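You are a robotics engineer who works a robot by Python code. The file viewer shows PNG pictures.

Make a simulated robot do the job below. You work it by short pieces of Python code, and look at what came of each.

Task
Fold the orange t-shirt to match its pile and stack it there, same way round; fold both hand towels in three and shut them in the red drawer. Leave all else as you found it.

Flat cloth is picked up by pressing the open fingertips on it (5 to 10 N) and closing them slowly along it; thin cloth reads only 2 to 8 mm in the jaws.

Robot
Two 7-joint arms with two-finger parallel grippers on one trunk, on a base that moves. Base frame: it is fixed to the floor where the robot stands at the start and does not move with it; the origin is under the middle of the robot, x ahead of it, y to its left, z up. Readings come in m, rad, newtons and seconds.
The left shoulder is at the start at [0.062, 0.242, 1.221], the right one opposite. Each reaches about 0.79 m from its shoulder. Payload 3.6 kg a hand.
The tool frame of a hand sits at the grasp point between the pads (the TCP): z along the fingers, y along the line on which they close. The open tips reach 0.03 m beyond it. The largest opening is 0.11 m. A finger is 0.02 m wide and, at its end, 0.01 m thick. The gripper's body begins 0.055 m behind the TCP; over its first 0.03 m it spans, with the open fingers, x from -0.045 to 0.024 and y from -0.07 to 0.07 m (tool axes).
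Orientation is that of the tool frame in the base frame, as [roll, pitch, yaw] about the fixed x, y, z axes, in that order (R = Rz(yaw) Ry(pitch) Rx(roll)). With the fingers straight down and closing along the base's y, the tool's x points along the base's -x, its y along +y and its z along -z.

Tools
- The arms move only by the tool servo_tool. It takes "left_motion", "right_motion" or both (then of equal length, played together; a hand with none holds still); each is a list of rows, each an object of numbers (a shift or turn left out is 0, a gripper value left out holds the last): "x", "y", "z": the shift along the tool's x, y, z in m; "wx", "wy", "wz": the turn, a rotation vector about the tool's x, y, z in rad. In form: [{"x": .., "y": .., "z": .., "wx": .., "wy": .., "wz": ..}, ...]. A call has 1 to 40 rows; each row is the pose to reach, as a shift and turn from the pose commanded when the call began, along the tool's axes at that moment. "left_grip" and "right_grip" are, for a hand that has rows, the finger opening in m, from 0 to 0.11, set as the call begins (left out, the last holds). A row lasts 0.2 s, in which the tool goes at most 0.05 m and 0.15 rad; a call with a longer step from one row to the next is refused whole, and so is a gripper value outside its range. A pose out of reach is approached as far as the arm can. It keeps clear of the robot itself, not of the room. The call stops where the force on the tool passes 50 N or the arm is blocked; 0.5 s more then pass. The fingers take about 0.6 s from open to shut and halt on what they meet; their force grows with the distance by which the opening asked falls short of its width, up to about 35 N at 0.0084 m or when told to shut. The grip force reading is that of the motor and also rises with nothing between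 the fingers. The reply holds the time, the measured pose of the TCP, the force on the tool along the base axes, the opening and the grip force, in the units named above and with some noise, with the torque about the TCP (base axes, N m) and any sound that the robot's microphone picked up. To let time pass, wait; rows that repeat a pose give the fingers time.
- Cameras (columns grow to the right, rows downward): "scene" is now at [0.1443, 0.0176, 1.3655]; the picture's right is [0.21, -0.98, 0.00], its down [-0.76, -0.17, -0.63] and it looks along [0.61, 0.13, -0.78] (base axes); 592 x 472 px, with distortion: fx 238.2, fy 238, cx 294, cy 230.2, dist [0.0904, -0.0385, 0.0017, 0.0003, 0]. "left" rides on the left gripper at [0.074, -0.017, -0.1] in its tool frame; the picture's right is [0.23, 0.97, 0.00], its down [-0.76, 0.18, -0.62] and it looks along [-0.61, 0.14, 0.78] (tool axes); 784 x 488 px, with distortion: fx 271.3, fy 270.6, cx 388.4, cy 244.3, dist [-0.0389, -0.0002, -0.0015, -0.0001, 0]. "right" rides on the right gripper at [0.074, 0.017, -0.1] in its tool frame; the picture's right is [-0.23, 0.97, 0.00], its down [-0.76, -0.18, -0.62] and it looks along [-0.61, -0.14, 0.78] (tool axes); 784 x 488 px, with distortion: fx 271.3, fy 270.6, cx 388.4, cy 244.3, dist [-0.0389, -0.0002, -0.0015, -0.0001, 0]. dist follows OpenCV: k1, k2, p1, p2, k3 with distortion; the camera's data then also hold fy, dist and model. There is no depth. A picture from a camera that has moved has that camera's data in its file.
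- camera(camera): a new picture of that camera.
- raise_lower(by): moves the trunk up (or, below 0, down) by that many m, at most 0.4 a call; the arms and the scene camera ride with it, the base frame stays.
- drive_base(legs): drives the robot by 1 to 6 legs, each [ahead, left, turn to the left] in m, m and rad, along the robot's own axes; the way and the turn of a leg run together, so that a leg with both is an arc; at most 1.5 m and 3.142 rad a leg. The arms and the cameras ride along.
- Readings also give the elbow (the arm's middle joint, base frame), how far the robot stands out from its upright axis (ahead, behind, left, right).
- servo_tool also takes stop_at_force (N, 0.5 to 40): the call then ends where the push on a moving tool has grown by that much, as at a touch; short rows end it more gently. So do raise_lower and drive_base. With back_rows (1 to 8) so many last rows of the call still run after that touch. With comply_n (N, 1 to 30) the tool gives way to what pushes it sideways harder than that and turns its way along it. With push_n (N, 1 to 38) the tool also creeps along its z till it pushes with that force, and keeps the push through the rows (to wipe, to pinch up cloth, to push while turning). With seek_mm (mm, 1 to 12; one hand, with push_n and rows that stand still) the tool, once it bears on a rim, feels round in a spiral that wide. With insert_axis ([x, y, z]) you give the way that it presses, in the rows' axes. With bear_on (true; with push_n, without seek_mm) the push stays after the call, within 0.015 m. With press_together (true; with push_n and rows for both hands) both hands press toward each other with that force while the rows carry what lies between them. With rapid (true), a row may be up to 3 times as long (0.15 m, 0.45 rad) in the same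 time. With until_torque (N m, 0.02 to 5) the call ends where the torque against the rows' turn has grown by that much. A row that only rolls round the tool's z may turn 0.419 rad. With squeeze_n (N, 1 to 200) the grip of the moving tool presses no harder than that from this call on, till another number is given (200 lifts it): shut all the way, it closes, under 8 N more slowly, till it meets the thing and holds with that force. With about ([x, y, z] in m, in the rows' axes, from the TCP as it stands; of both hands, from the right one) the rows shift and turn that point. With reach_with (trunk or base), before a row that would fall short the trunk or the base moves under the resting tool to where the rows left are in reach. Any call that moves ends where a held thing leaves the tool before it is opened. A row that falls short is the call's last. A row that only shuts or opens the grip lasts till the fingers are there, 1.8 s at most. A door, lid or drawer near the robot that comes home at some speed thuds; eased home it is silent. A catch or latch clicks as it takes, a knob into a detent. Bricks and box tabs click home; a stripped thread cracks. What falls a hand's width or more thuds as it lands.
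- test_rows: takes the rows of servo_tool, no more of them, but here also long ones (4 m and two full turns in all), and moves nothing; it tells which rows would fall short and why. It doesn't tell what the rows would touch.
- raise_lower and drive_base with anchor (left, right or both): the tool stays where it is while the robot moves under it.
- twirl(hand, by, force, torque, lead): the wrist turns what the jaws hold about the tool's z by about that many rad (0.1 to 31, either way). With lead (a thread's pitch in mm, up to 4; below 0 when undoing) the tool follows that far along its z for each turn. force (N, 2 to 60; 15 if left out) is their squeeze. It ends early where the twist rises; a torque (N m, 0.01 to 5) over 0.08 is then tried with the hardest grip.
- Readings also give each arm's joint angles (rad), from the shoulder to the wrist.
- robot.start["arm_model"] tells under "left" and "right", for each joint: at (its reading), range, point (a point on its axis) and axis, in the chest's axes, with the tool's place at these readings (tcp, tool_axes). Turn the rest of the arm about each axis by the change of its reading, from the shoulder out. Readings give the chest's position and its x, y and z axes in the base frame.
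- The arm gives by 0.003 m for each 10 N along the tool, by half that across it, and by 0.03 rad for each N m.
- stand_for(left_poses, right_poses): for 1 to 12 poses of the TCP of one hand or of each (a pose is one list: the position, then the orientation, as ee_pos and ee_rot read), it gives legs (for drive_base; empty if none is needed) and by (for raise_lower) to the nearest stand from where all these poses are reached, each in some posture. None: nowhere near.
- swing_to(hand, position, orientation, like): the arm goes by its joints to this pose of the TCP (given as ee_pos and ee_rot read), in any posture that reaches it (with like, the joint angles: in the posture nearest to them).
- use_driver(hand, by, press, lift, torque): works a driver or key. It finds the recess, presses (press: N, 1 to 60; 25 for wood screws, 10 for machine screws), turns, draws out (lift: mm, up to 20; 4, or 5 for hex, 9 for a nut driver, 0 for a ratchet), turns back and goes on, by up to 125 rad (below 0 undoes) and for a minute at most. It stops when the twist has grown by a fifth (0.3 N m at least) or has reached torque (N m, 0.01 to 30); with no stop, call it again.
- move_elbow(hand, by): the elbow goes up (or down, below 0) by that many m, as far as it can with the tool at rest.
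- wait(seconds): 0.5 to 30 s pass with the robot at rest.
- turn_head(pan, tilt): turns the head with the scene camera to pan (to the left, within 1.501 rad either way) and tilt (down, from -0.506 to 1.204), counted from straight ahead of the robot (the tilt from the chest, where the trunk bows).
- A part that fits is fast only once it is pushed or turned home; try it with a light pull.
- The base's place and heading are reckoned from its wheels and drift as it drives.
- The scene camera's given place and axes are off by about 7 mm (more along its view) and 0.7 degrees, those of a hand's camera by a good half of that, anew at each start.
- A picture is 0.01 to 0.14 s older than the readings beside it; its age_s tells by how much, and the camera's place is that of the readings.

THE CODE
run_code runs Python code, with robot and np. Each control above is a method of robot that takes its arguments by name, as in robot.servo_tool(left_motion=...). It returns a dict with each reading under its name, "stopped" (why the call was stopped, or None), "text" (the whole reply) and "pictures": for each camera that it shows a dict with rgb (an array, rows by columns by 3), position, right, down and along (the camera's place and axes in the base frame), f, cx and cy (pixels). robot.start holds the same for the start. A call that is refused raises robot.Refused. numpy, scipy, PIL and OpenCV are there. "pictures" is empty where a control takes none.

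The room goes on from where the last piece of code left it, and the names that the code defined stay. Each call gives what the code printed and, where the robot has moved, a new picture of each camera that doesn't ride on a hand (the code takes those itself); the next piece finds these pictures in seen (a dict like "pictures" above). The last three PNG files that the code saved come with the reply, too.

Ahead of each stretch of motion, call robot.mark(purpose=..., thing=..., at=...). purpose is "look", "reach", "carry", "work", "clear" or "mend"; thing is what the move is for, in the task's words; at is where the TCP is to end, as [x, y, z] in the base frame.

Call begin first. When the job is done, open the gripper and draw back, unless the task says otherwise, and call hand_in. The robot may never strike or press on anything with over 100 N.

Request:
begin()

```text
The code runs in /workdir/runs/start0.
clock: 0.0
left_ee_pos: [0.3979, 0.4093, 0.8023]
left_ee_rot: [3.135, -0.007, -3.136]
left_contact_force: [0.0, 0.0, 0.0]
left_torque: [0.0, 0.0, 0.0]
left_opening: 0.11
left_finger_force: 0.1
left_joint angles: [-1.161, 2.428, 0.133, 1.703, 1.958, -0.396, 0.712]
left_elbow: [0.2991, 0.4431, 1.262]
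right_ee_pos: [0.4635, 0.0266, 0.8341]
right_ee_rot: [3.134, 0.004, -3.142]
right_contact_force: [0.0, 0.0, 0.0]
right_torque: [0.0, 0.0, 0.0]
right_opening: 0.11
right_finger_force: 0.1
right_joint angles: [1.536, -0.012, -2.042, 1.258, -1.93, 1.26, -2.182]
right_elbow: [0.3681, -0.2117, 1.1612]
trunk travel left (down, up): [-0.336, 0.427]
robot x, y, heading: [0.0017, 0.0026, 0.004]
stands out: [0.52, 0.27, 0.51, 0.3]
chest position: [0.0427, 0.0006, 1.2231]
chest axes: [[0.9931, 0.0, -0.1173], [0.0, 1.0, -0.0002], [0.1173, 0.0002, 0.9931]]
head pan, tilt: [0.216, 0.89]
at 0 s; pictures: scene
```

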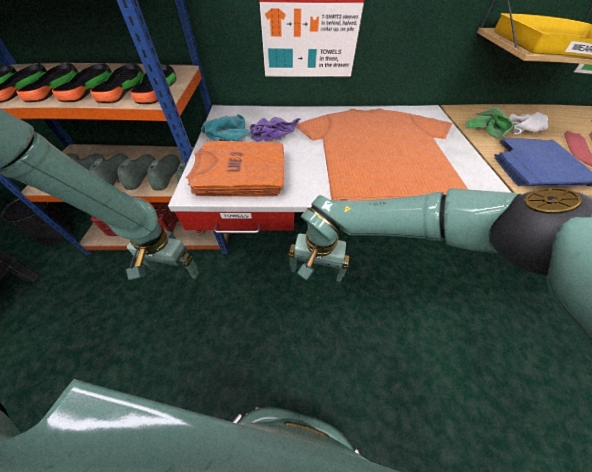

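```python
import numpy as np, cv2
from PIL import Image
print(robot.start.keys())
for k,v in robot.start.items():
    if k!='pictures': print(k, v)
p=robot.start['pictures']['scene']
print({k:v for k,v in p.items() if k!='rgb'})
im=Image.fromarray(p['rgb'])
im.crop((150,0,592,260)).resize((1768,1040),Image.LANCZOS).save('a.png')
print([m for m in dir(robot) if not m.startswith('_')])
```

```text
dict_keys(['stopped', 'text', 'clock', 'left_ee_pos', 'left_ee_rot', 'left_contact_force', 'left_torque', 'left_opening', 'left_finger_force', 'left_joint angles', 'left_elbow', 'right_ee_pos', 'right_ee_rot', 'right_contact_force', 'right_torque', 'right_opening', 'right_finger_force', 'right_joint angles', 'right_elbow', 'trunk travel left (down, up)', 'robot x, y, heading', 'stands out', 'chest position', 'chest axes', 'head pan, tilt', 'pictures', 'arm_model'])
stopped None
text clock: 0.0
left_ee_pos: [0.3979, 0.4093, 0.8023]
left_ee_rot: [3.135, -0.007, -3.136]
left_contact_force: [0.0, 0.0, 0.0]
left_torque: [0.0, 0.0, 0.0]
left_opening: 0.11
left_finger_force: 0.1
left_joint angles: [-1.161, 2.428, 0.133, 1.703, 1.958, -0.396, 0.712]
left_elbow: [0.2991, 0.4431, 1.262]
right_ee_pos: [0.4635, 0.0266, 0.8341]
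right_ee_rot: [3.134, 0.004, -3.142]
right_contact_force: [0.0, 0.0, 0.0]
right_torque: [0.0, 0.0, 0.0]
right_opening: 0.11
right_finger_force: 0.1
right_joint angles: [1.536, -0.012, -2.042, 1.258, -1.93, 1.26, -2.182]
right_elbow: [0.3681, -0.2117, 1.1612]
trunk travel left (down, up): [-0.336, 0.427]
robot x, y, heading: [0.0017, 0.0026, 0.004]
stands out: [0.52, 0.27, 0.51, 0.3]
chest position: [0.0427, 0.0006, 1.2231]
chest axes: [[0.9931, 0.0, -0.1173], [0.0, 1.0, -0.0002], [0.1173, 0.0002, 0.9931]]
head pan, tilt: [0.216, 0.89]
clock 0.0
left_ee_pos [0.3979, 0.4093, 0.8023]
left_ee_rot [3.135, -0.007, -3.136]
left_contact_force [0.0, 0.0, 0.0]
left_torque [0.0, 0.0, 0.0]
left_opening 0.11
left_finger_force 0.1
left_joint angles [-1.161, 2.428, 0.133, 1.703, 1.958, -0.396, 0.712]
left_elbow [0.2991, 0.4431, 1.262]
right_ee_pos [0.4635, 0.0266, 0.8341]
right_ee_rot [3.134, 0.004, -3.142]
right_contact_force [0.0, 0.0, 0.0]
right_torque [0.0, 0.0, 0.0]
right_opening 0.11
right_finger_force 0.1
right_joint angles [1.536, -0.012, -2.042, 1.258, -1.93, 1.26, -2.182]
right_elbow [0.3681, -0.2117, 1.1612]
trunk travel left (down, up) [-0.336, 0.427]
robot x, y, heading [0.0017, 0.0026, 0.004]
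stands out [0.52, 0.27, 0.51, 0.3]
chest position [0.0427, 0.0006, 1.2231]
chest axes [[0.9931, 0.0, -0.1173], [0.0, 1.0, -0.0002], [0.1173, 0.0002, 0.9931]]
head pan, tilt [0.216, 0.89]
arm_model {'left': {'at': [-1.16117, 2.42828, 0.13317, 1.70327, 1.95791, -0.39706, 0.71157], 'range': [[-1.15192, 2.96706], [-0.40143, 2.56563], [-2.56563, 2.56563], [0.03491, 2.51327], [-2.86234, 2.86234], [-2.86234, 2.86234], [-3.00197, 3.00197]], 'point': [[0.0193, 0.1735, 0.0002], [0.0193, 0.2415, 0.0002], [0.0842, 0.3027, 0.0285], [0.2495, 0.4427, 0.0689], [0.3063, 0.4441, -0.0093], [0.3806, 0.4077, -0.1869], [0.3866, 0.4081, -0.2415]], 'axis': [[0.0, -1.0, -0.0002], [0.3987, 0.0002, -0.9171], [-0.6935, -0.6543, -0.3016], [-0.5419, 0.7496, -0.3802], [-0.3791, 0.1858, 0.9065], [-0.614, -0.6615, 0.4305], [-0.1107, -0.0066, 0.9938]], 'slides': [False, False, False, False, False, False, False], 'tcp': [0.4016, 0.409, -0.3757], 'tool_axes': [[-0.9938, -0.0044, -0.1107], [-0.0051, 1.0, 0.006], [0.1107, 0.0066, -0.9938]]}, 'right': {'at': [1.53589, -0.01152, -2.04221, 1.25768, -1.93033, 1.26013, -2.18219], 'range': [[-1.15192, 2.96706], [-0.40143, 2.56563], [-2.56563, 2.56563], [0.03491, 2.51327], [-2.86234, 2.86234], [-2.86234, 2.86234], [-3.00197, 3.00197]], 'point': [[0.0193, -0.1739, 0.0002], [0.0193, -0.2419, 0.0002], [0.1129, -0.2409, -0.0031], [0.3304, -0.2123, -0.0238], [0.3844, -0.1416, -0.0614], [0.4399, 0.0251, -0.1479], [0.4466, 0.0255, -0.2025]], 'axis': [[0.0, -1.0, -0.0002], [-0.0343, 0.0002, -0.9994], [0.9993, 0.0116, -0.0343], [0.0253, 0.4539, 0.8907], [0.2832, 0.8512, -0.4419], [-0.6431, 0.501, -0.5791], [0.1218, 0.0074, -0.9925]], 'slides': [False, False, False, False, False, False, False], 'tcp': [0.463, 0.0265, -0.3365], 'tool_axes': [[-0.9926, 0.0004, -0.1218], [-0.0005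, 1.0, 0.0074], [0.1218, 0.0074, -0.9925]]}}
{'position': array([0.1443, 0.0176, 1.3655]), 'right': array([ 2.143e-01, -9.768e-01,  1.000e-04]), 'down': array([-0.7597, -0.1667, -0.6285]), 'along': array([ 0.6139,  0.1347, -0.7778]), 'f': 238.2, 'cx': 294.0, 'cy': 230.2, 'fy': 238.0, 'dist': array([ 0.0904, -0.0385,  0.0017,  0.0003,  0.    ]), 'model': 'radial', 'age_s': 0.046}
['Refused', 'start']
at 0 s; pictures: a.png
```

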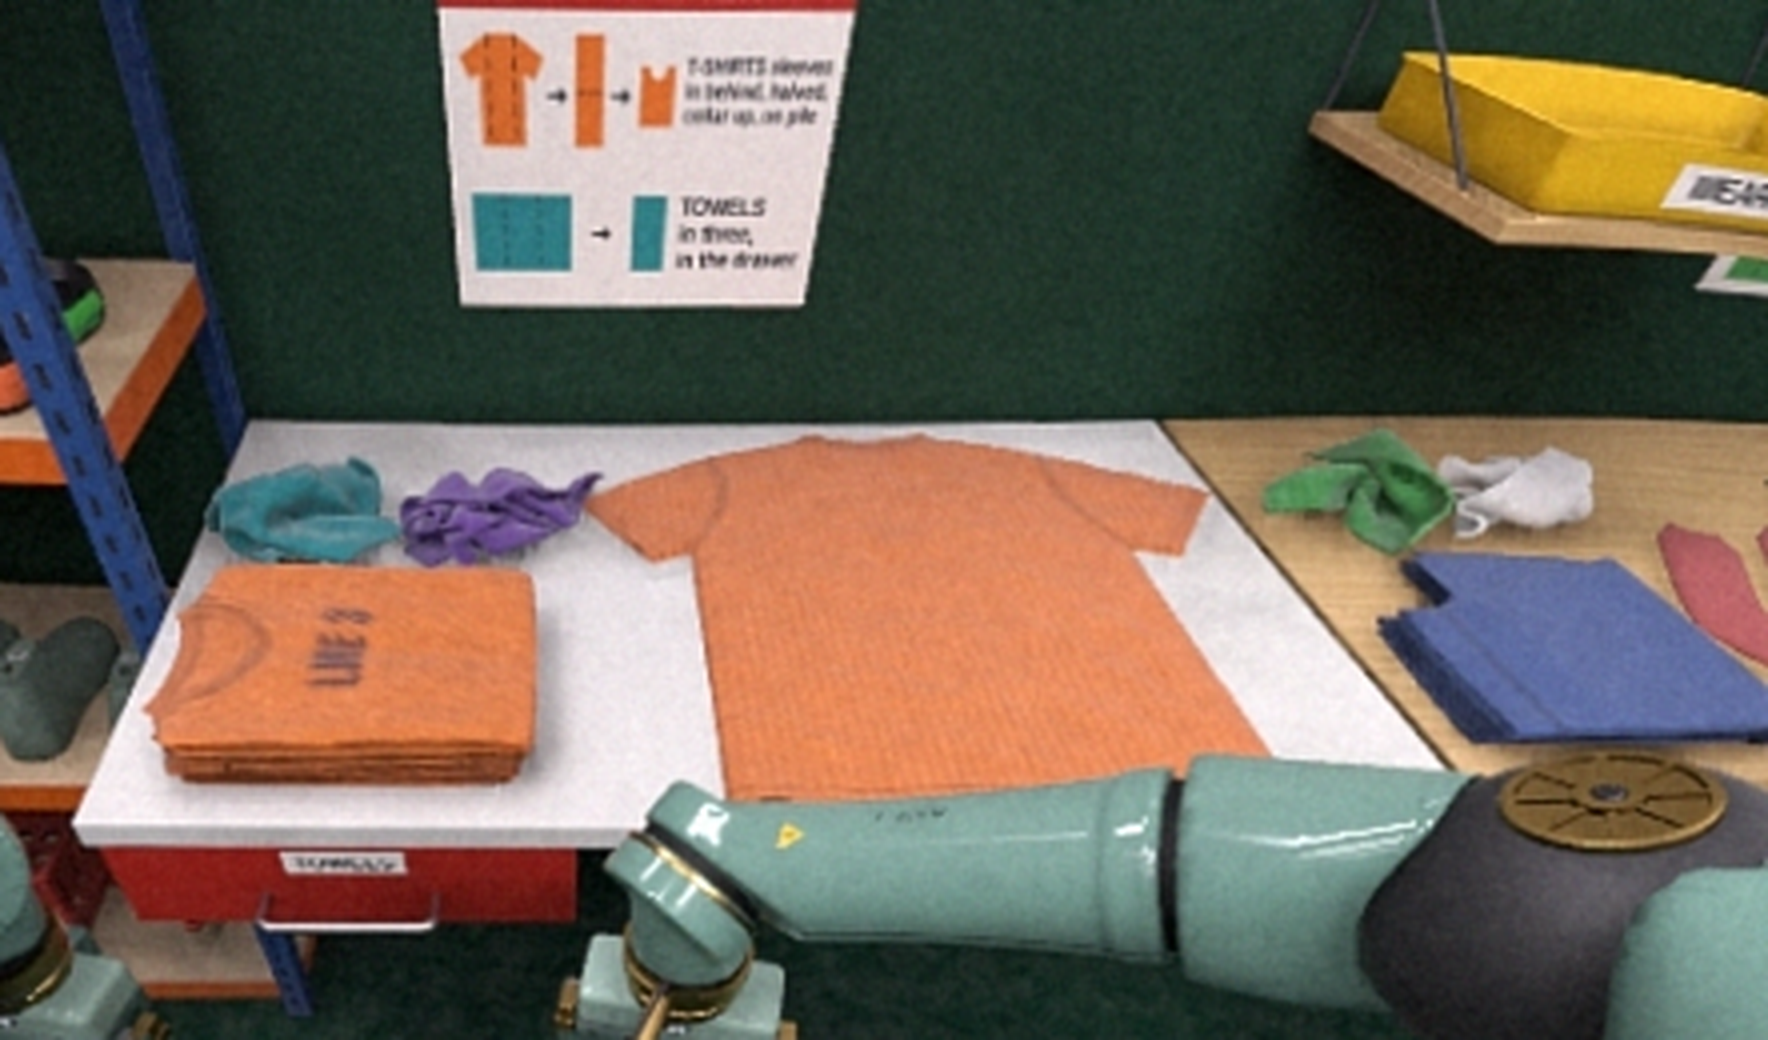

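```python
L=robot.camera(camera='left'); R=robot.camera(camera='right')
print(L.keys())
pl=L['pictures']['left']; pr=R['pictures']['right']
print({k:v for k,v in pl.items() if k!='rgb'})
Image.fromarray(pl['rgb']).save('l.png'); Image.fromarray(pr['rgb']).save('r.png')
S0=robot.start['pictures']['scene']; L0=pl; R0=pr
```

```text
dict_keys(['stopped', 'text', 'taken', 'pictures'])
{'position': array([0.3241, 0.3913, 0.9026]), 'right': array([-0.2304,  0.973 ,  0.0082]), 'down': array([0.767 , 0.1765, 0.6169]), 'along': array([ 0.5988,  0.1485, -0.787 ]), 'f': 271.3, 'cx': 388.4, 'cy': 244.3, 'fy': 270.6, 'dist': array([-0.0389, -0.0002, -0.0015, -0.0001,  0.    ]), 'model': 'radial', 'age_s': 0.038}
at 0 s; pictures: l.png, r.png
```

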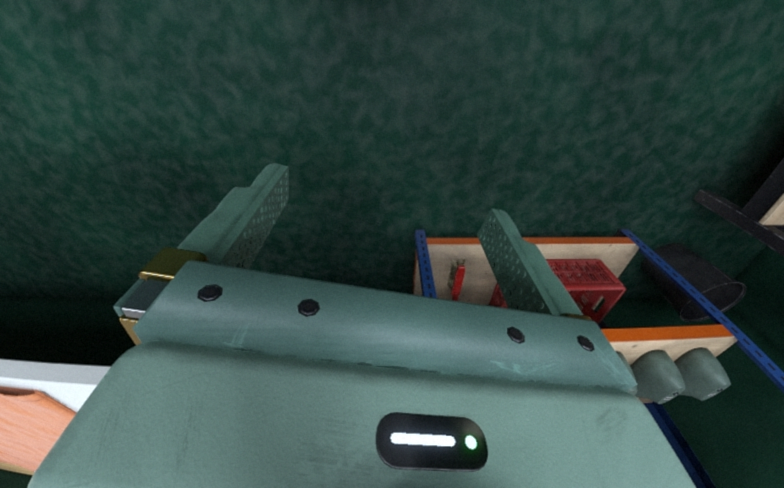

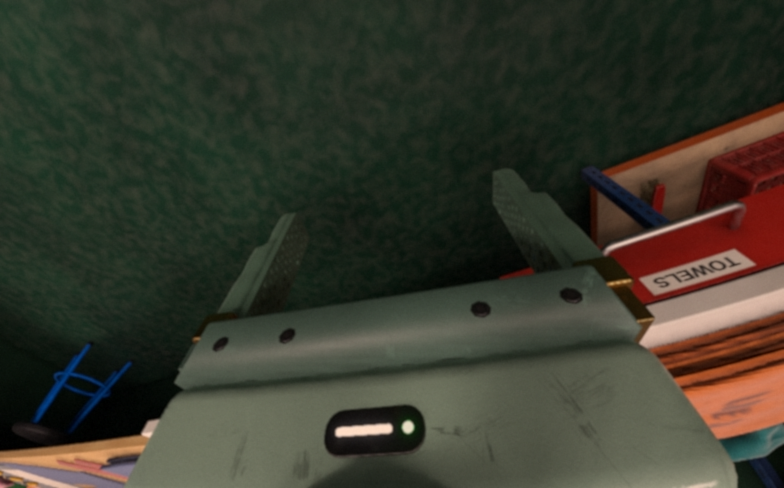

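```python
from scipy.spatial.transform import Rotation as Rot
def KD(p): return np.array([[p['f'],0,p['cx']],[0,p['fy'],p['cy']],[0,0,1.]]), np.array(p['dist'],float)
def CR(p):
    M=np.array([p['right'],p['down'],p['along']],float).T
    u,s,vt=np.linalg.svd(M); return u@vt
def ray(p,uv):
    K,D=KD(p)
    n=cv2.undistortPointsIter(np.array(uv,float).reshape(-1,1,2),K,D,None,None,(cv2.TERM_CRITERIA_COUNT|cv2.TERM_CRITERIA_EPS,50,1e-9)).reshape(-1,2)
    d=np.c_[n,np.ones(len(n))]@CR(p).T
    return d/np.linalg.norm(d,axis=1)[:,None]
def onz(p,uv,z):
    d=ray(p,uv); o=np.array(p['position']); t=(z-o[2])/d[:,2]
    return o+d*t[:,None]
def proj(p,P):
    K,D=KD(p); P=np.array(P,float).reshape(-1,3)
    c=(P-p['position'])@CR(p)
    uv,_=cv2.projectPoints(c,np.zeros(3),np.zeros(3),K,D)
    return uv.reshape(-1,2)
def tri(*obs):
    A=np.zeros((3,3));b=np.zeros(3);ls=[]
    for p,uv in obs:
        d=ray(p,[uv])[0];o=np.array(p['position']);M=np.eye(3)-np.outer(d,d);A+=M;b+=M@o;ls.append((M,o))
    X=np.linalg.solve(A,b)
    return X,[round(float(np.linalg.norm(M@(X-o))),4) for M,o in ls]
def crop(p,box,s,name):
    im=Image.fromarray(p['rgb']).crop(box); im=im.resize((im.width*s,im.height*s),Image.BICUBIC); im.save(name)
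np.set_printoptions(precision=4,suppress=True,linewidth=160)
crop(R0,(560,140,784,400),5,'a.png'); crop(S0,(160,180,320,260),8,'b.png')
```

```text
at 0 s; pictures: a.png, b.png
```

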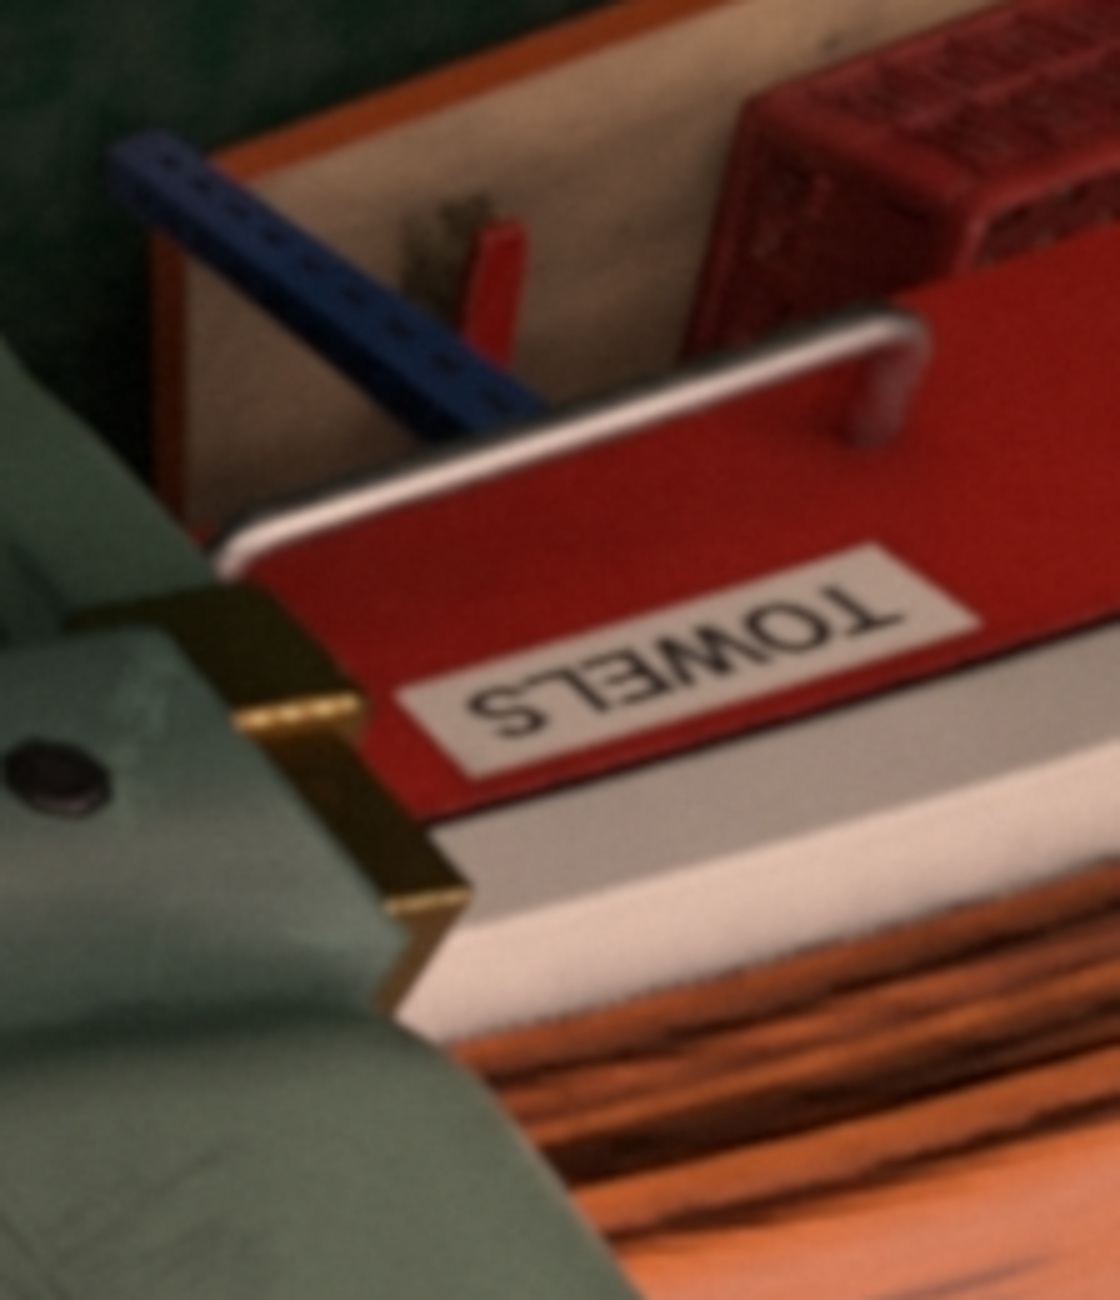

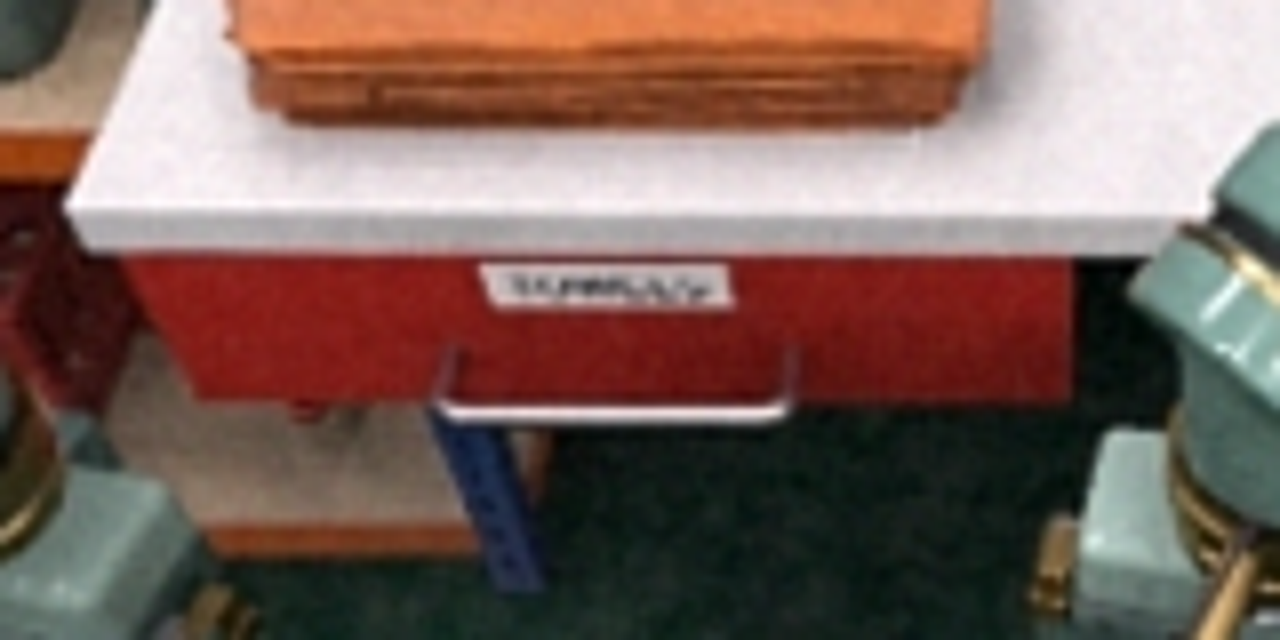

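```python
def a(u,v): return (560+u/5-0.5,140+v/5-0.5)
def b(u,v): return (160+u/8-0.5,180+v/8-0.5)
for n,pa,pb in [('TL',(982,625),(477,264)),('TR',(475,780),(727,265)),('BL',(872,542),(492,308)),('BR',(392,692),(737,309)),('hL',(905,325),(440,408)),('hR',(225,550),(788,411)),('postL',(868,435),(455,348))]:
    print(n,tri((R0,a(*pa)),(S0,b(*pb))))
```

```text
TL (array([0.6735, 0.4093, 0.73  ]), [0.0043, 0.0043])
TR (array([0.6921, 0.2965, 0.7347]), [0.0037, 0.0037])
BL (array([0.6726, 0.4093, 0.7011]), [0.0042, 0.0042])
BR (array([0.6908, 0.2956, 0.7066]), [0.0036, 0.0036])
hL (array([0.6343, 0.4273, 0.6687]), [0.0039, 0.0039])
hR (array([0.6609, 0.2651, 0.6763]), [0.004, 0.004])
postL (array([0.6688, 0.4347, 0.6701]), [0.0037, 0.0037])
at 0 s; pictures: none, as the robot has not moved
```

```python
# table front top edge: intersect planes from both cameras
def plane(p,u1,u2):
    d=ray(p,[u1,u2]); n=np.cross(d[0],d[1]); n/=np.linalg.norm(n); return n, n@p['position']
n1,c1=plane(S0,b(70,210),b(1200,218)); n2,c2=plane(R0,a(450,935),a(1120,742))
d=np.cross(n1,n2); d/=np.linalg.norm(d); print(d)
for y in (0.3,0.4): print(np.linalg.solve(np.array([n1,n2,[0,1,0]]),[c1,c2,y]))
for z in (0.75,0.76,0.77):
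    print(z,onz(S0,[b(66,208),b(1200,218),(150+248/4-.5,421/4-.5),(150+1158/4-.5,420/4-.5),(150+1443/4-.5,768/4-.5)],z))
```

```text
[-0.2115  0.9774  0.0033]
[0.6758 0.3    0.7783]
[0.6542 0.4    0.7786]
0.75 [[ 0.6447  0.5855  0.75  ]
 [ 0.7484  0.0929  0.75  ]
 [ 1.4059  0.7619  0.75  ]
 [ 1.659  -0.4564  0.75  ]
 [ 0.9766 -0.6039  0.75  ]]
0.76 [[ 0.6366  0.5763  0.76  ]
 [ 0.7386  0.0917  0.76  ]
 [ 1.3854  0.7499  0.76  ]
 [ 1.6344 -0.4487  0.76  ]
 [ 0.9631 -0.5938  0.76  ]]
0.77 [[ 0.6285  0.5671  0.77  ]
 [ 0.7288  0.0904  0.77  ]
 [ 1.3649  0.7378  0.77  ]
 [ 1.6098 -0.441   0.77  ]
 [ 0.9496 -0.5837  0.77  ]]
at 0 s; pictures: none, as the robot has not moved
```

```python
H=0.21
def T2B(u,v,z=0.0): return np.array([u*np.cos(H)-v*np.sin(H),u*np.sin(H)+v*np.cos(H),z])
def B2T(P):
    P=np.array(P,float); return np.stack([P[...,0]*np.cos(H)+P[...,1]*np.sin(H),-P[...,0]*np.sin(H)+P[...,1]*np.cos(H),P[...,2]],-1)
def top(p,z,ur=(0.65,1.55),vr=(-0.85,0.5),s=1000,name='top.png',grid=0.1,pts=None):
    us=np.arange(ur[1],ur[0],-1/s); vs=np.arange(vr[1],vr[0],-1/s)
    U,V=np.meshgrid(us,vs,indexing='ij')
    P=np.stack([U*np.cos(H)-V*np.sin(H),U*np.sin(H)+V*np.cos(H),np.full_like(U,z)],-1).reshape(-1,3)
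    c=(P-p['position'])@CR(p); K,D=KD(p)
    zc=np.maximum(c[:,2],1e-3); x=c[:,0]/zc;y=c[:,1]/zc;r2=x*x+y*y
    rad=1+D[0]*r2+D[1]*r2*r2
    xd=x*rad+2*D[2]*x*y+D[3]*(r2+2*x*x); yd=y*rad+D[2]*(r2+2*y*y)+2*D[3]*x*y
    mx=K[0,0]*xd+K[0,2]; my=K[1,1]*yd+K[1,2]
    bad=(c[:,2]<0.01)|(r2>(2.8 if D[0]>0 else 5)); mx[bad]=-10
    img=cv2.remap(p['rgb'],mx.reshape(U.shape).astype(np.float32),my.reshape(U.shape).astype(np.float32),cv2.INTER_CUBIC)
    raw=img.copy()
    if grid:
        ov=img.copy()
        for u in np.arange(np.ceil(ur[0]/grid)*grid,ur[1],grid):
            r=int(round((ur[1]-u)*s)); cv2.line(ov,(0,r),(img.shape[1],r),(255,255,0),1)
        for v in np.arange(np.ceil(vr[0]/grid)*grid,vr[1],grid):
            c_=int(round((vr[1]-v)*s)); cv2.line(ov,(c_,0),(c_,img.shape[0]),(255,255,0),1)
        img=cv2.addWeighted(ov,0.35,img,0.65,0)
        for u in np.arange(np.ceil(ur[0]/grid)*grid,ur[1],grid):
            r=int(round((ur[1]-u)*s)); cv2.putText(img,'%.2f'%u,(2,r-2),0,0.45,(255,255,0),1)
        for v in np.arange(np.ceil(vr[0]/grid)*grid,vr[1],grid):
            c_=int(round((vr[1]-v)*s)); cv2.putText(img,'%.2f'%v,(c_+2,12),0,0.45,(255,255,0),1)
    if pts is not None:
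        for q in pts: cv2.circle(img,(int((vr[1]-q[1])*s),int((ur[1]-q[0])*s)),4,(255,0,0),-1)
    if name: Image.fromarray(img).save(name)
    return raw
top(S0,0.77);
```

```text
at 0 s; pictures: top.png
```

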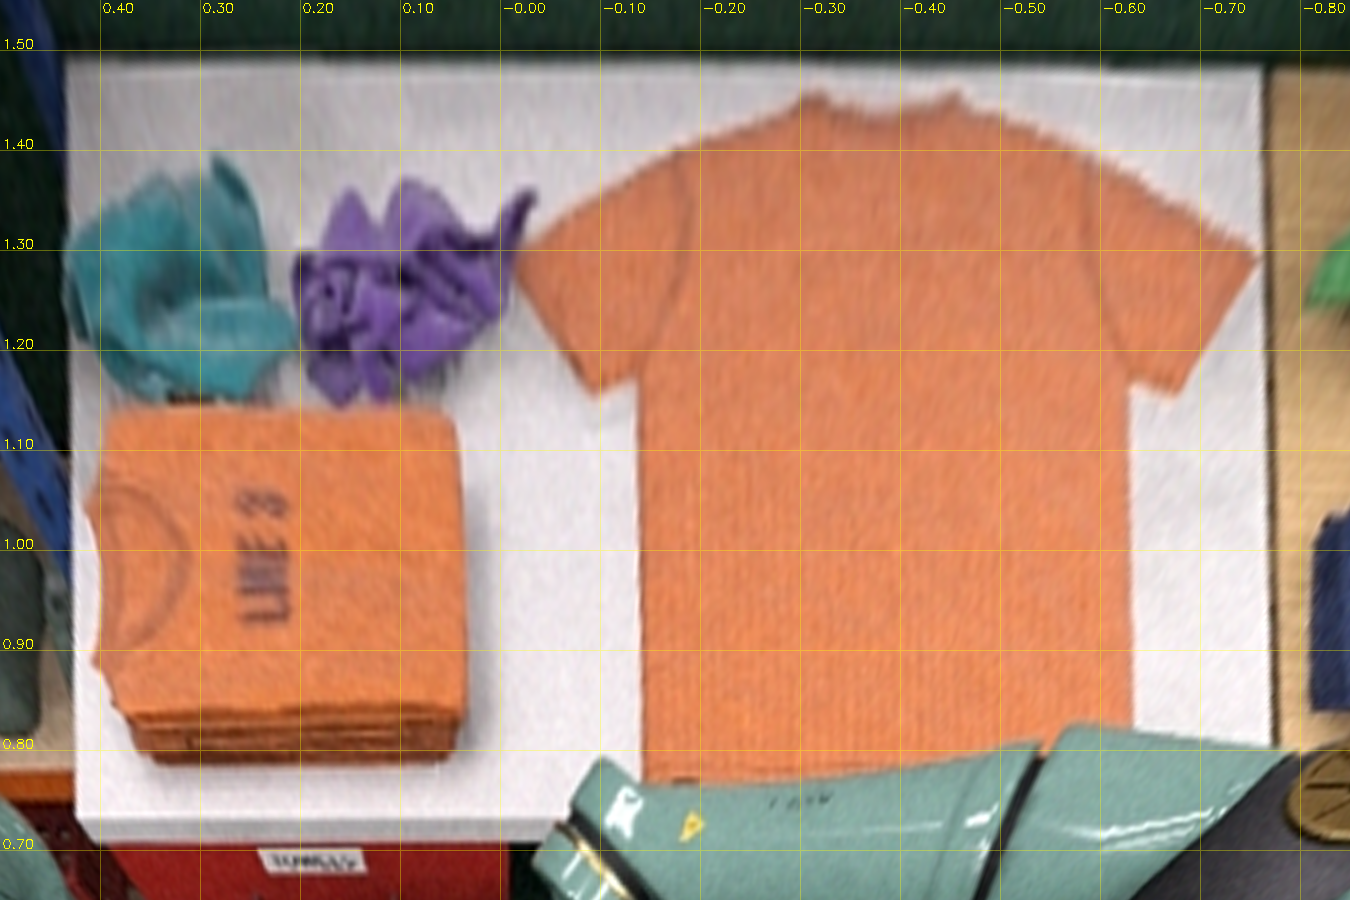

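```python
def Rtool(yaw=0.0,tilt=0.0,tdir=None):
    # fingers down, closing along table v when yaw=0 ; tilt: fingertips lean toward direction tdir (table angle)
    R0_=np.array([[-1,0,0],[0,1,0],[0,0,-1.]]).T
    Rm=Rot.from_euler('z',H+yaw).as_matrix()@R0_
    if tdir is None: tdir=yaw
    ax=np.array([np.sin(H+tdir),-np.cos(H+tdir),0])
    return Rot.from_rotvec(ax*tilt).as_matrix()@Rm
def pose(u,v,z,yaw=0,tilt=0,tdir=None):
    return list(map(float,T2B(u,v,z)))+list(map(float,Rot.from_matrix(Rtool(yaw,tilt,tdir)).as_euler('xyz')))
print(Rtool(0,0.5)[:,2])
for u in (0.9,1.1,1.2,1.3,1.4):
    for tilt in (0,0.5,0.8):
        r=robot.stand_for(left_poses=[pose(u,-0.18,0.80,0,tilt)],right_poses=[pose(u,-0.58,0.80,0,tilt)])
        print(u,tilt,{k:v for k,v in r.items() if k not in('pictures',)})
```

```text
[ 0.4689  0.0999 -0.8776]
0.9 0 {'stopped': None, 'text': 'legs: [[0.45, -0.15, 0.0]]\nby: -0.1', 'legs': [[0.45, -0.15, 0.0]], 'by': -0.1}
0.9 0.5 {'stopped': None, 'text': 'legs: [[0.3, -0.075, 0.0]]\nby: -0.2', 'legs': [[0.3, -0.075, 0.0]], 'by': -0.2}
0.9 0.8 {'stopped': None, 'text': 'legs: [[0.225, -0.075, 0.0]]\nby: -0.3', 'legs': [[0.225, -0.075, 0.0]], 'by': -0.3}
1.1 0 {'stopped': None, 'text': 'legs: [[0.675, -0.15, 0.0]]\nby: -0.1', 'legs': [[0.675, -0.15, 0.0]], 'by': -0.1}
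1.1 0.5 {'stopped': None, 'text': 'legs: [[0.45, -0.075, 0.0]]\nby: -0.3', 'legs': [[0.45, -0.075, 0.0]], 'by': -0.3}
1.1 0.8 {'stopped': None, 'text': 'legs: [[0.45, -0.15, 0.0]]\nby: -0.2', 'legs': [[0.45, -0.15, 0.0]], 'by': -0.2}
1.2 0 {'stopped': None, 'text': 'legs: [[0.75, -0.3, 0.0], [0.0, 0.0, 0.262]]\nby: -0.1', 'legs': [[0.75, -0.3, 0.0], [0.0, 0.0, 0.262]], 'by': -0.1}
1.2 0.5 {'stopped': None, 'text': 'legs: [[0.675, -0.075, 0.0]]\nby: -0.1', 'legs': [[0.675, -0.075, 0.0]], 'by': -0.1}
1.2 0.8 {'stopped': None, 'text': 'legs: [[0.675, -0.075, 0.0]]\nby: -0.1', 'legs': [[0.675, -0.075, 0.0]], 'by': -0.1}
1.3 0 {'stopped': None, 'text': 'legs: [[0.75, -0.3, 0.0], [0.0, 0.0, 0.262]]\nby: -0.1', 'legs': [[0.75, -0.3, 0.0], [0.0, 0.0, 0.262]], 'by': -0.1}
1.3 0.5 {'stopped': None, 'text': 'legs: [[0.75, -0.3, 0.0], [0.0, 0.0, 0.262]]\nby: -0.1', 'legs': [[0.75, -0.3, 0.0], [0.0, 0.0, 0.262]], 'by': -0.1}
1.3 0.8 {'stopped': None, 'text': 'legs: [[0.75, -0.3, 0.0], [0.0, 0.0, 0.262]]\nby: -0.1', 'legs': [[0.75, -0.3, 0.0], [0.0, 0.0, 0.262]], 'by': -0.1}
1.4 0 {'stopped': None, 'text': 'legs: None\nby: None', 'legs': None, 'by': None}
1.4 0.5 {'stopped': None, 'text': 'legs: None\nby: None', 'legs': None, 'by': None}
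1.4 0.8 {'stopped': None, 'text': 'legs: [[0.75, -0.3, 0.0], [0.0, 0.0, 0.262]]\nby: -0.1', 'legs': [[0.75, -0.3, 0.0], [0.0, 0.0, 0.262]], 'by': -0.1}
at 0 s; pictures: scene
```

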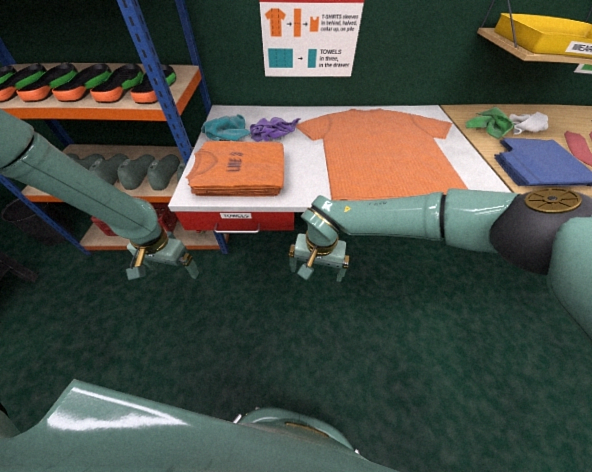

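```python
for (u,v,z) in [(1.4,0.6,1.0),(1.3,0.7,1.2),(1.5,0.55,1.3),(1.3,0.2,0.5),(1.2,-0.2,0.5)]:
    r=robot.stand_for(left_poses=[pose(u,v+0.2,z,0,0.3)],right_poses=[pose(u,v-0.2,z,0,0.3)])
    print(u,v,z,r['legs'],r['by'], None if not r['legs'] else B2T([r['legs'][0][0],r['legs'][0][1],0]))
for z in (0.1,0.2,0.3,0.4): print(z,onz(S0,[(240,416),(262,408),(290,409),(330,422),(358,450)],z))
crop(S0,(0,340,592,472),3,'a.png')
r=robot.test_rows(left_motion=[{'x':-0.3,'z':-0.1},{'x':-0.4,'z':-0.1},{'x':-0.5,'z':-0.1}])
print(r['text'])
```

```text
1.4 0.6 1.0 [[0.6, 0.75, 0.0], [0.0, 0.0, 0.262]] -0.2 [0.7432 0.6084 0.    ]
1.3 0.7 1.2 [[0.6, 0.75, 0.0], [0.0, 0.0, 0.262]] 0.0 [0.7432 0.6084 0.    ]
1.5 0.55 1.3 None None None
1.3 0.2 0.5 None None None
1.2 -0.2 0.5 None None None
0.1 [[ 0.1437  0.2433  0.1   ]
 [ 0.1864  0.1632  0.1   ]
 [ 0.2078  0.0486  0.1   ]
 [ 0.2035 -0.1179  0.1   ]
 [ 0.1467 -0.2308  0.1   ]]
0.2 [[ 0.1438  0.2255  0.2   ]
 [ 0.1831  0.1517  0.2   ]
 [ 0.2028  0.0462  0.2   ]
 [ 0.1989 -0.1072  0.2   ]
 [ 0.1465 -0.2112  0.2   ]]
0.3 [[ 0.1438  0.2076  0.3   ]
 [ 0.1798  0.1402  0.3   ]
 [ 0.1978  0.0437  0.3   ]
 [ 0.1942 -0.0965  0.3   ]
 [ 0.1463 -0.1915  0.3   ]]
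0.4 [[ 0.1439  0.1898  0.4   ]
 [ 0.1764  0.1287  0.4   ]
 [ 0.1928  0.0413  0.4   ]
 [ 0.1895 -0.0858  0.4   ]
 [ 0.1461 -0.1719  0.4   ]]
left hand would fall short: row 1, 2, 3 (row 1: joint 1, 2 at its end (1 is at the shoulder); short by 0.255 m and 0.0 rad; no clear posture reaches the last pose from here; it does with the base 0.3 m ahead and 0.0 to the left and the trunk moved by -0.15; with reach_with the robot looks for a place from which the rows are in reach)
at 0 s; pictures: scene, a.png
```

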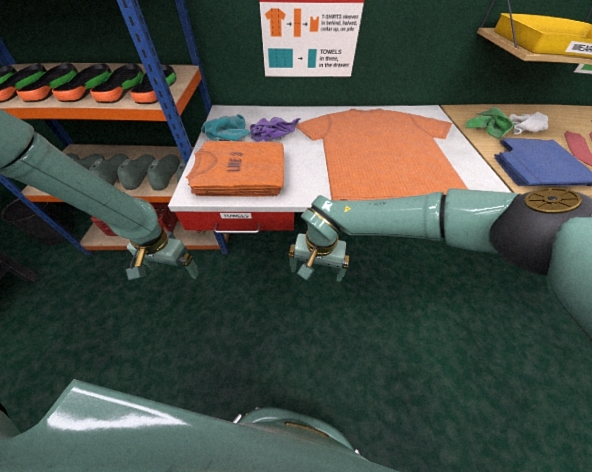

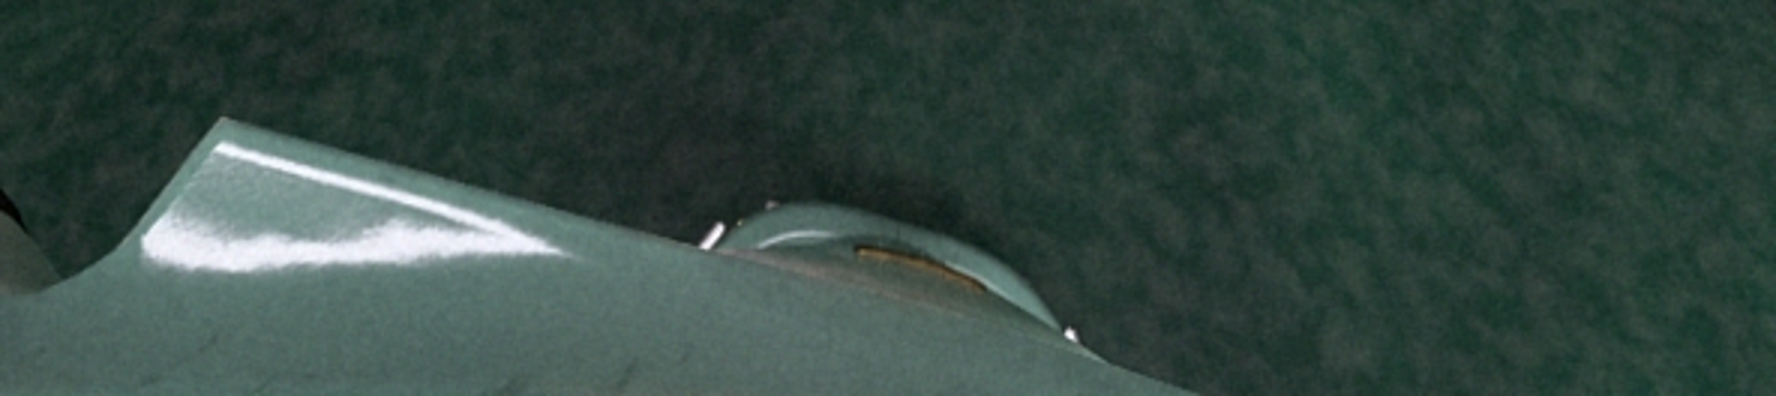

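```python
from scipy.optimize import least_squares
AM=robot.start['arm_model']
def rodr(a,t):
    K=np.array([[0,-a[2],a[1]],[a[2],0,-a[0]],[-a[1],a[0],0]]); return np.eye(3)+np.sin(t)*K+(1-np.cos(t))*K@K
MD={}
for h in ('left','right'):
    m=AM[h]; ax=np.array(m['axis']); ax/=np.linalg.norm(ax,axis=1)[:,None]
    u_,s_,vt_=np.linalg.svd(np.array(m['tool_axes']).T)
    MD[h]=dict(at=np.array(m['at']),ax=ax,pt=np.array(m['point']),tcp=np.array(m['tcp']),R=u_@vt_,rng=np.array(m['range']))
def fk(h,q,full=False):
    m=MD[h]; Rm=np.eye(3); t=np.zeros(3); P=[];A=[]
    for i in range(7):
        P.append(Rm@m['pt'][i]+t); A.append(Rm@m['ax'][i])
        Ri=rodr(m['ax'][i],q[i]-m['at'][i]); ti=m['pt'][i]-Ri@m['pt'][i]
        t=Rm@ti+t; Rm=Rm@Ri
    p=Rm@m['tcp']+t
    if full: return p,Rm@m['R'],np.array(P),np.array(A)
    return p,Rm@m['R']
def rv(Rm):
    return Rot.from_matrix(Rm).as_rotvec()
def ik(h,p,Rm,q0,it=60,marg=0.03):
    q=np.array(q0,float); lo=MD[h]['rng'][:,0]+marg; hi=MD[h]['rng'][:,1]-marg; q=np.clip(q,lo,hi)
    for k in range(it):
        pp,RR,P,A=fk(h,q,True); e=np.r_[p-pp,0.25*rv(Rm@RR.T)]
        if np.linalg.norm(e)<2e-4: break
        J=np.r_[np.cross(A,pp-P).T,0.25*A.T]
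        act=np.ones(7)
        for _ in range(3):
            Ja=J*act; dq=Ja.T@np.linalg.solve(Ja@Ja.T+(1e-4+0.02*e@e)*np.eye(6),e)
            blk=((q<=lo+1e-9)&(dq<0))|((q>=hi-1e-9)&(dq>0))
            if not blk.any(): break
            act[blk]=0
        n=np.abs(dq).max(); 
        if n>0.4: dq*=0.4/n
        q=np.clip(q+dq,lo,hi)
    return q,np.linalg.norm(e)
ST=robot.start
def chest(s): 
    return np.array(s['chest position']),np.array(s['chest axes']).T
cp,cR=chest(ST)
for h in ('left','right'):
    p,Rm=fk(h,ST[h+'_joint angles']); print(cp+cR@p,ST[h+'_ee_pos'])
rng=np.random.default_rng(0)
def iks(h,p,Rm,n=20,marg=0.05):
    out=[]
    for k in range(n):
        q0=rng.uniform(MD[h]['rng'][:,0],MD[h]['rng'][:,1]); q,e=ik(h,p,Rm,q0,marg=marg)
        if e<1e-3: out.append(q)
    return out
def tochest(u,v,z,Rm,stand,cz=1.223,cx=0.0427,pitch=0.1176):
    # stand=(u,v,heading rel. table)
    Rb=Rot.from_euler('z',H+stand[2]).as_matrix(); o=T2B(stand[0],stand[1])+Rb@np.array([cx,0,cz]); Rc=Rb@Rot.from_euler('y',pitch).as_matrix()
    return Rc.T@(T2B(u,v,z)-o),Rc.T@Rm
import time
t0=time.time()
for cz in (1.223,1.1,1.0):
  for tilt in (0,0.5,0.8):
    best=None
    for u in np.arange(1.0,1.45,0.03):
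        p,Rm=tochest(u,0.24,0.80,Rtool(0,tilt),(0.54,0,0),cz)
        s=iks('left',p,Rm,8)
        if s: best=(u,s[0])
        elif best: break
    print(cz,tilt,best)
print(time.time()-t0)
```

```text
[0.3977 0.4096 0.8028] [0.3979, 0.4093, 0.8023]
[0.4628 0.0274 0.8347] [0.4635, 0.0266, 0.8341]
1.223 0 (np.float64(1.06), array([ 0.6095,  0.1186, -0.1726,  1.3007,  0.9728, -2.2115,  0.9197]))
1.223 0.5 (np.float64(1.2400000000000002), array([ 1.248 ,  0.0903, -1.5186,  0.1939,  1.5765, -0.7525,  0.3667]))
1.223 0.8 (np.float64(1.2400000000000002), array([ 1.4568, -0.2272,  2.5023,  0.7616, -0.5877, -0.2883, -1.7656]))
1.1 0 (np.float64(1.1800000000000002), array([ 1.262 ,  0.1879, -0.6564,  0.6385,  1.3403, -2.0207,  0.8823]))
1.1 0.5 (np.float64(1.2700000000000002), array([ 1.6347, -0.2252,  2.2334,  0.5821,  0.9882,  0.8114,  2.554 ]))
1.1 0.8 (np.float64(1.3000000000000003), array([ 1.4005,  0.3205, -1.5681,  0.6737,  1.1646, -0.6867,  0.8459]))
1.0 0 (np.float64(1.1800000000000002), array([ 1.4048, -0.2582,  0.7409,  0.7692,  0.0469, -2.3287,  0.5759]))
1.0 0.5 (np.float64(1.2700000000000002), array([ 1.2873, -0.1371,  0.3546,  0.7728,  0.1785, -1.6708,  0.36  ]))
1.0 0.8 (np.float64(1.3300000000000003), array([ 1.7371,  0.1856, -2.2813,  0.5129,  2.0719, -0.6092,  0.5767]))
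5.788184404373169
at 0 s; pictures: none, as the robot has not moved
```

```python
def curR(s,h): return Rot.from_euler('xyz',s[h+'_ee_rot']).as_matrix()
def row(p0,R0_,p,Rm):
    d=R0_.T@(np.array(p)-p0); w=rv(R0_.T@Rm)
    return dict(x=float(d[0]),y=float(d[1]),z=float(d[2]),wx=float(w[0]),wy=float(w[1]),wz=float(w[2]))
p0=np.array(ST['right_ee_pos']);R0r=curR(ST,'right')
Rb=Rot.from_euler('y',0.6).as_matrix()@R0r
print(Rb[:,2])
rows=[row(p0,R0r,[x,-0.02,0.80],Rb) for x in np.arange(0.35,0.0,-0.02)]
r=robot.test_rows(right_motion=rows); print(r)
print(B2T(onz(S0,[(225,253),(86,254)],0.0)))
crop(S0,(0,0,300,280),4,'a.png')
```

```text
[-0.5613  0.0076 -0.8276]
{'stopped': None, 'text': "right hand would fall short: row 11, 12, 13, 14, 15, 16, 17, 18 (row 11: the arm would meet the robot's body; short by 0.009 m and 0.0 rad; no clear posture reaches the last pose from here; it does with the base 0.0 m ahead and 0.2 to the left; with reach_with the robot looks for a place from which the rows are in reach)", 'right hand would fall short': "row 11, 12, 13, 14, 15, 16, 17, 18 (row 11: the arm would meet the robot's body; short by 0.009 m and 0.0 rad; no clear posture reaches the last pose from here; it does with the base 0.0 m ahead and 0.2 to the left; with reach_with the robot looks for a place from which the rows are in reach)", 'pictures': {}}
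[[1.0465 0.461  0.    ]
 [1.0417 1.3562 0.    ]]
at 0 s; pictures: scene, a.png
```

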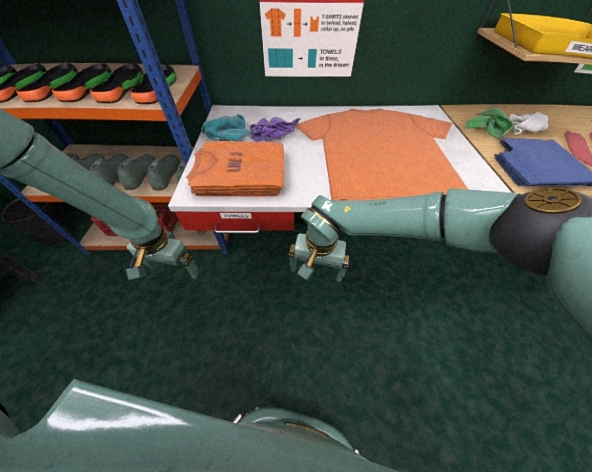

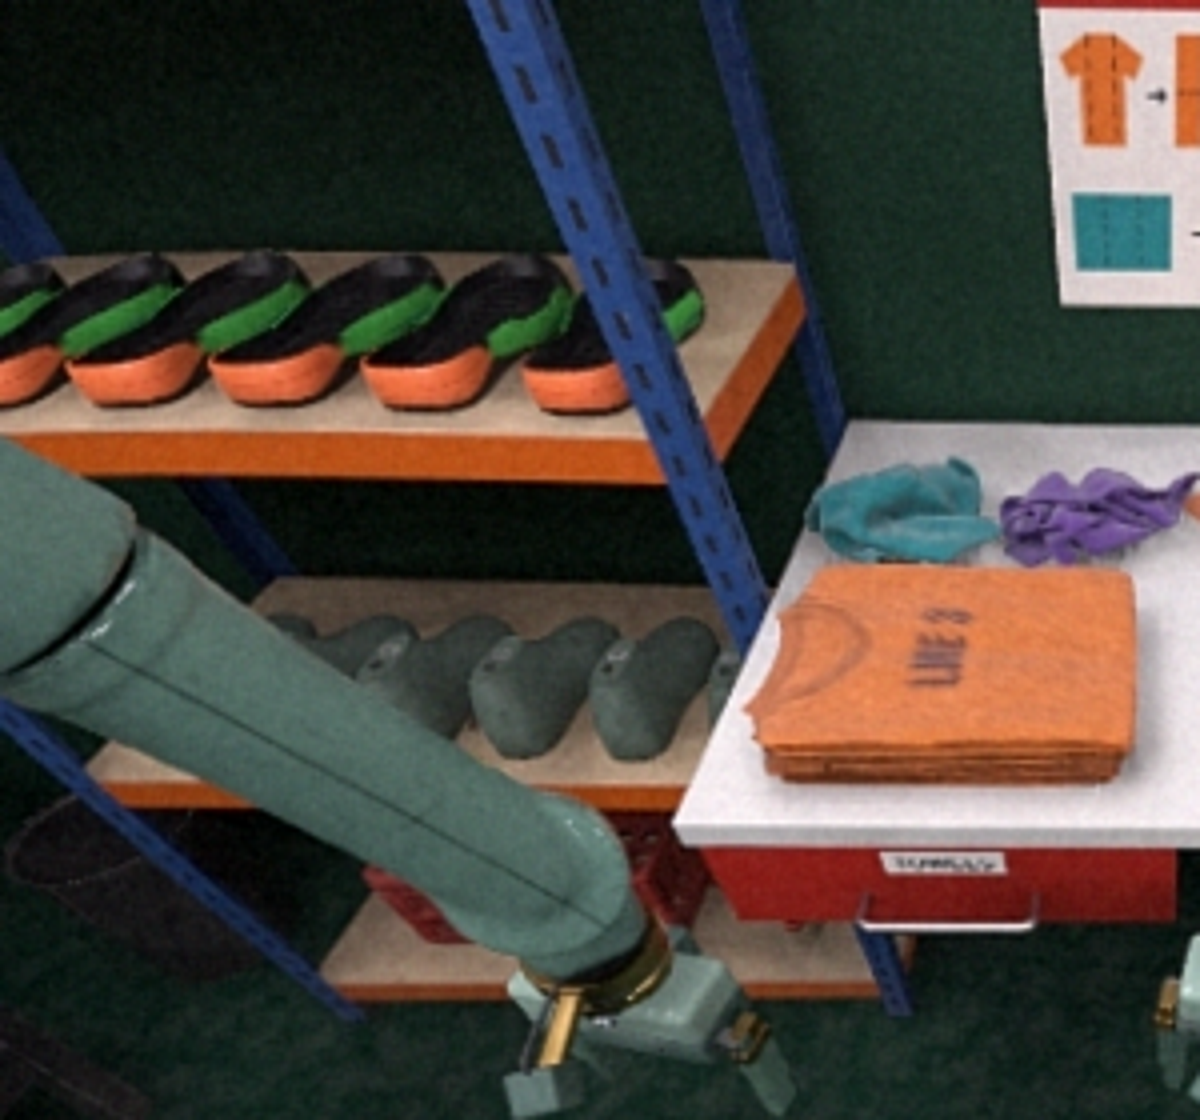

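```python
import re
def probe(h,z,ang,tilt):
    p0=np.array(ST[h+'_ee_pos']);R0_=curR(ST,h)
    Rb=Rot.from_euler('z',ang).as_matrix()@Rot.from_euler('y',tilt).as_matrix()@R0_
    rs=np.arange(0.32,0.0,-0.01)
    rows=[row(p0,R0_,[r*np.cos(ang),r*np.sin(ang),z],Rb) for r in rs]
    t=robot.test_rows(**{h+'_motion':rows})['text']
    m=re.search(r'\(row (\d+): ([^;]*);',t)
    return (round(rs[int(m.group(1))-1],2),m.group(2)) if m else t
for z in (0.7,0.8,0.9,1.0):
    for ang in (0,-0.5,-0.9):
        print(z,ang,probe('right',z,ang,1.0))
```

```text
0.7 0 (np.float64(0.32), 'joint 7 at its end (1 is at the shoulder)')
0.7 -0.5 (np.float64(0.12), "the arm would meet the robot's body")
0.7 -0.9 (np.float64(0.12), "the arm would meet the robot's body")
0.8 0 (np.float64(0.09), "the arm would meet the robot's body")
0.8 -0.5 (np.float64(0.09), "the arm would meet the robot's body")
0.8 -0.9 (np.float64(0.09), "the arm would meet the robot's body")
0.9 0 (np.float64(0.14), "the arm would meet the robot's body")
0.9 -0.5 (np.float64(0.14), "the arm would meet the robot's body")
0.9 -0.9 (np.float64(0.14), "the arm would meet the robot's body")
1.0 0 (np.float64(0.18), "the arm would meet the robot's body")
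1.0 -0.5 (np.float64(0.18), "the arm would meet the robot's body")
1.0 -0.9 (np.float64(0.25), 'joint 4 at its end (1 is at the shoulder)')
at 0 s; pictures: scene
```

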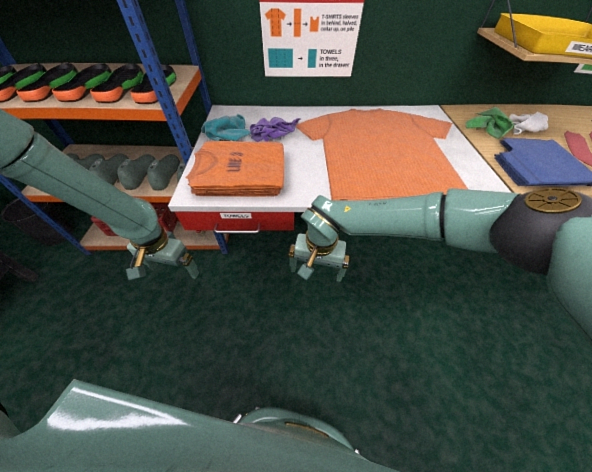

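```python
for z in (0.55,0.65,0.72,0.76,0.8,0.86,0.92):
    print(z,[ (ang,)+tuple(map(str,probe(h,z,ang,1.0)))[:2] for h,ang in (('right',-0.3),('right',-0.8),('right',-1.3),('right',-1.6))])
```

```text
0.55 [(-0.3, '0.32', 'joint 7 at its end (1 is at the shoulder)'), (-0.8, '0.32', 'joint 7 at its end (1 is at the shoulder)'), (-1.3, '0.32', 'joint 7 at its end (1 is at the shoulder)'), (-1.6, '0.32', 'joint 7 at its end (1 is at the shoulder)')]
0.65 [(-0.3, '0.32', 'joint 7 at its end (1 is at the shoulder)'), (-0.8, '0.16', "the arm would meet the robot's body"), (-1.3, '0.16', "the arm would meet the robot's body"), (-1.6, '0.32', 'joint 7 at its end (1 is at the shoulder)')]
0.72 [(-0.3, '0.12', "the arm would meet the robot's body"), (-0.8, '0.12', "the arm would meet the robot's body"), (-1.3, '0.12', "the arm would meet the robot's body"), (-1.6, '0.12', "the arm would meet the robot's body")]
0.76 [(-0.3, '0.11', "the arm would meet the robot's body"), (-0.8, '0.11', "the arm would meet the robot's body"), (-1.3, '0.11', "the arm would meet the robot's body"), (-1.6, '0.11', "the arm would meet the robot's body")]
0.8 [(-0.3, '0.09', "the arm would meet the robot's body"), (-0.8, '0.09', "the arm would meet the robot's body"), (-1.3, '0.08', "the arm would meet the robot's body"), (-1.6, '0.32', 'joint 1, 7 at its end (1 is at the shoulder)')]
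0.86 [(-0.3, '0.13', "the arm would meet the robot's body"), (-0.8, '0.13', "the arm would meet the robot's body"), (-1.3, '0.13', "the arm would meet the robot's body"), (-1.6, '0.32', 'joint 3, 7 at its end (1 is at the shoulder)')]
0.92 [(-0.3, '0.15', "the arm would meet the robot's body"), (-0.8, '0.15', "the arm would meet the robot's body"), (-1.3, '0.22', 'joint 4 at its end (1 is at the shoulder)'), (-1.6, '0.32', 'joint 4 at its end (1 is at the shoulder)')]
at 0 s; pictures: scene
```

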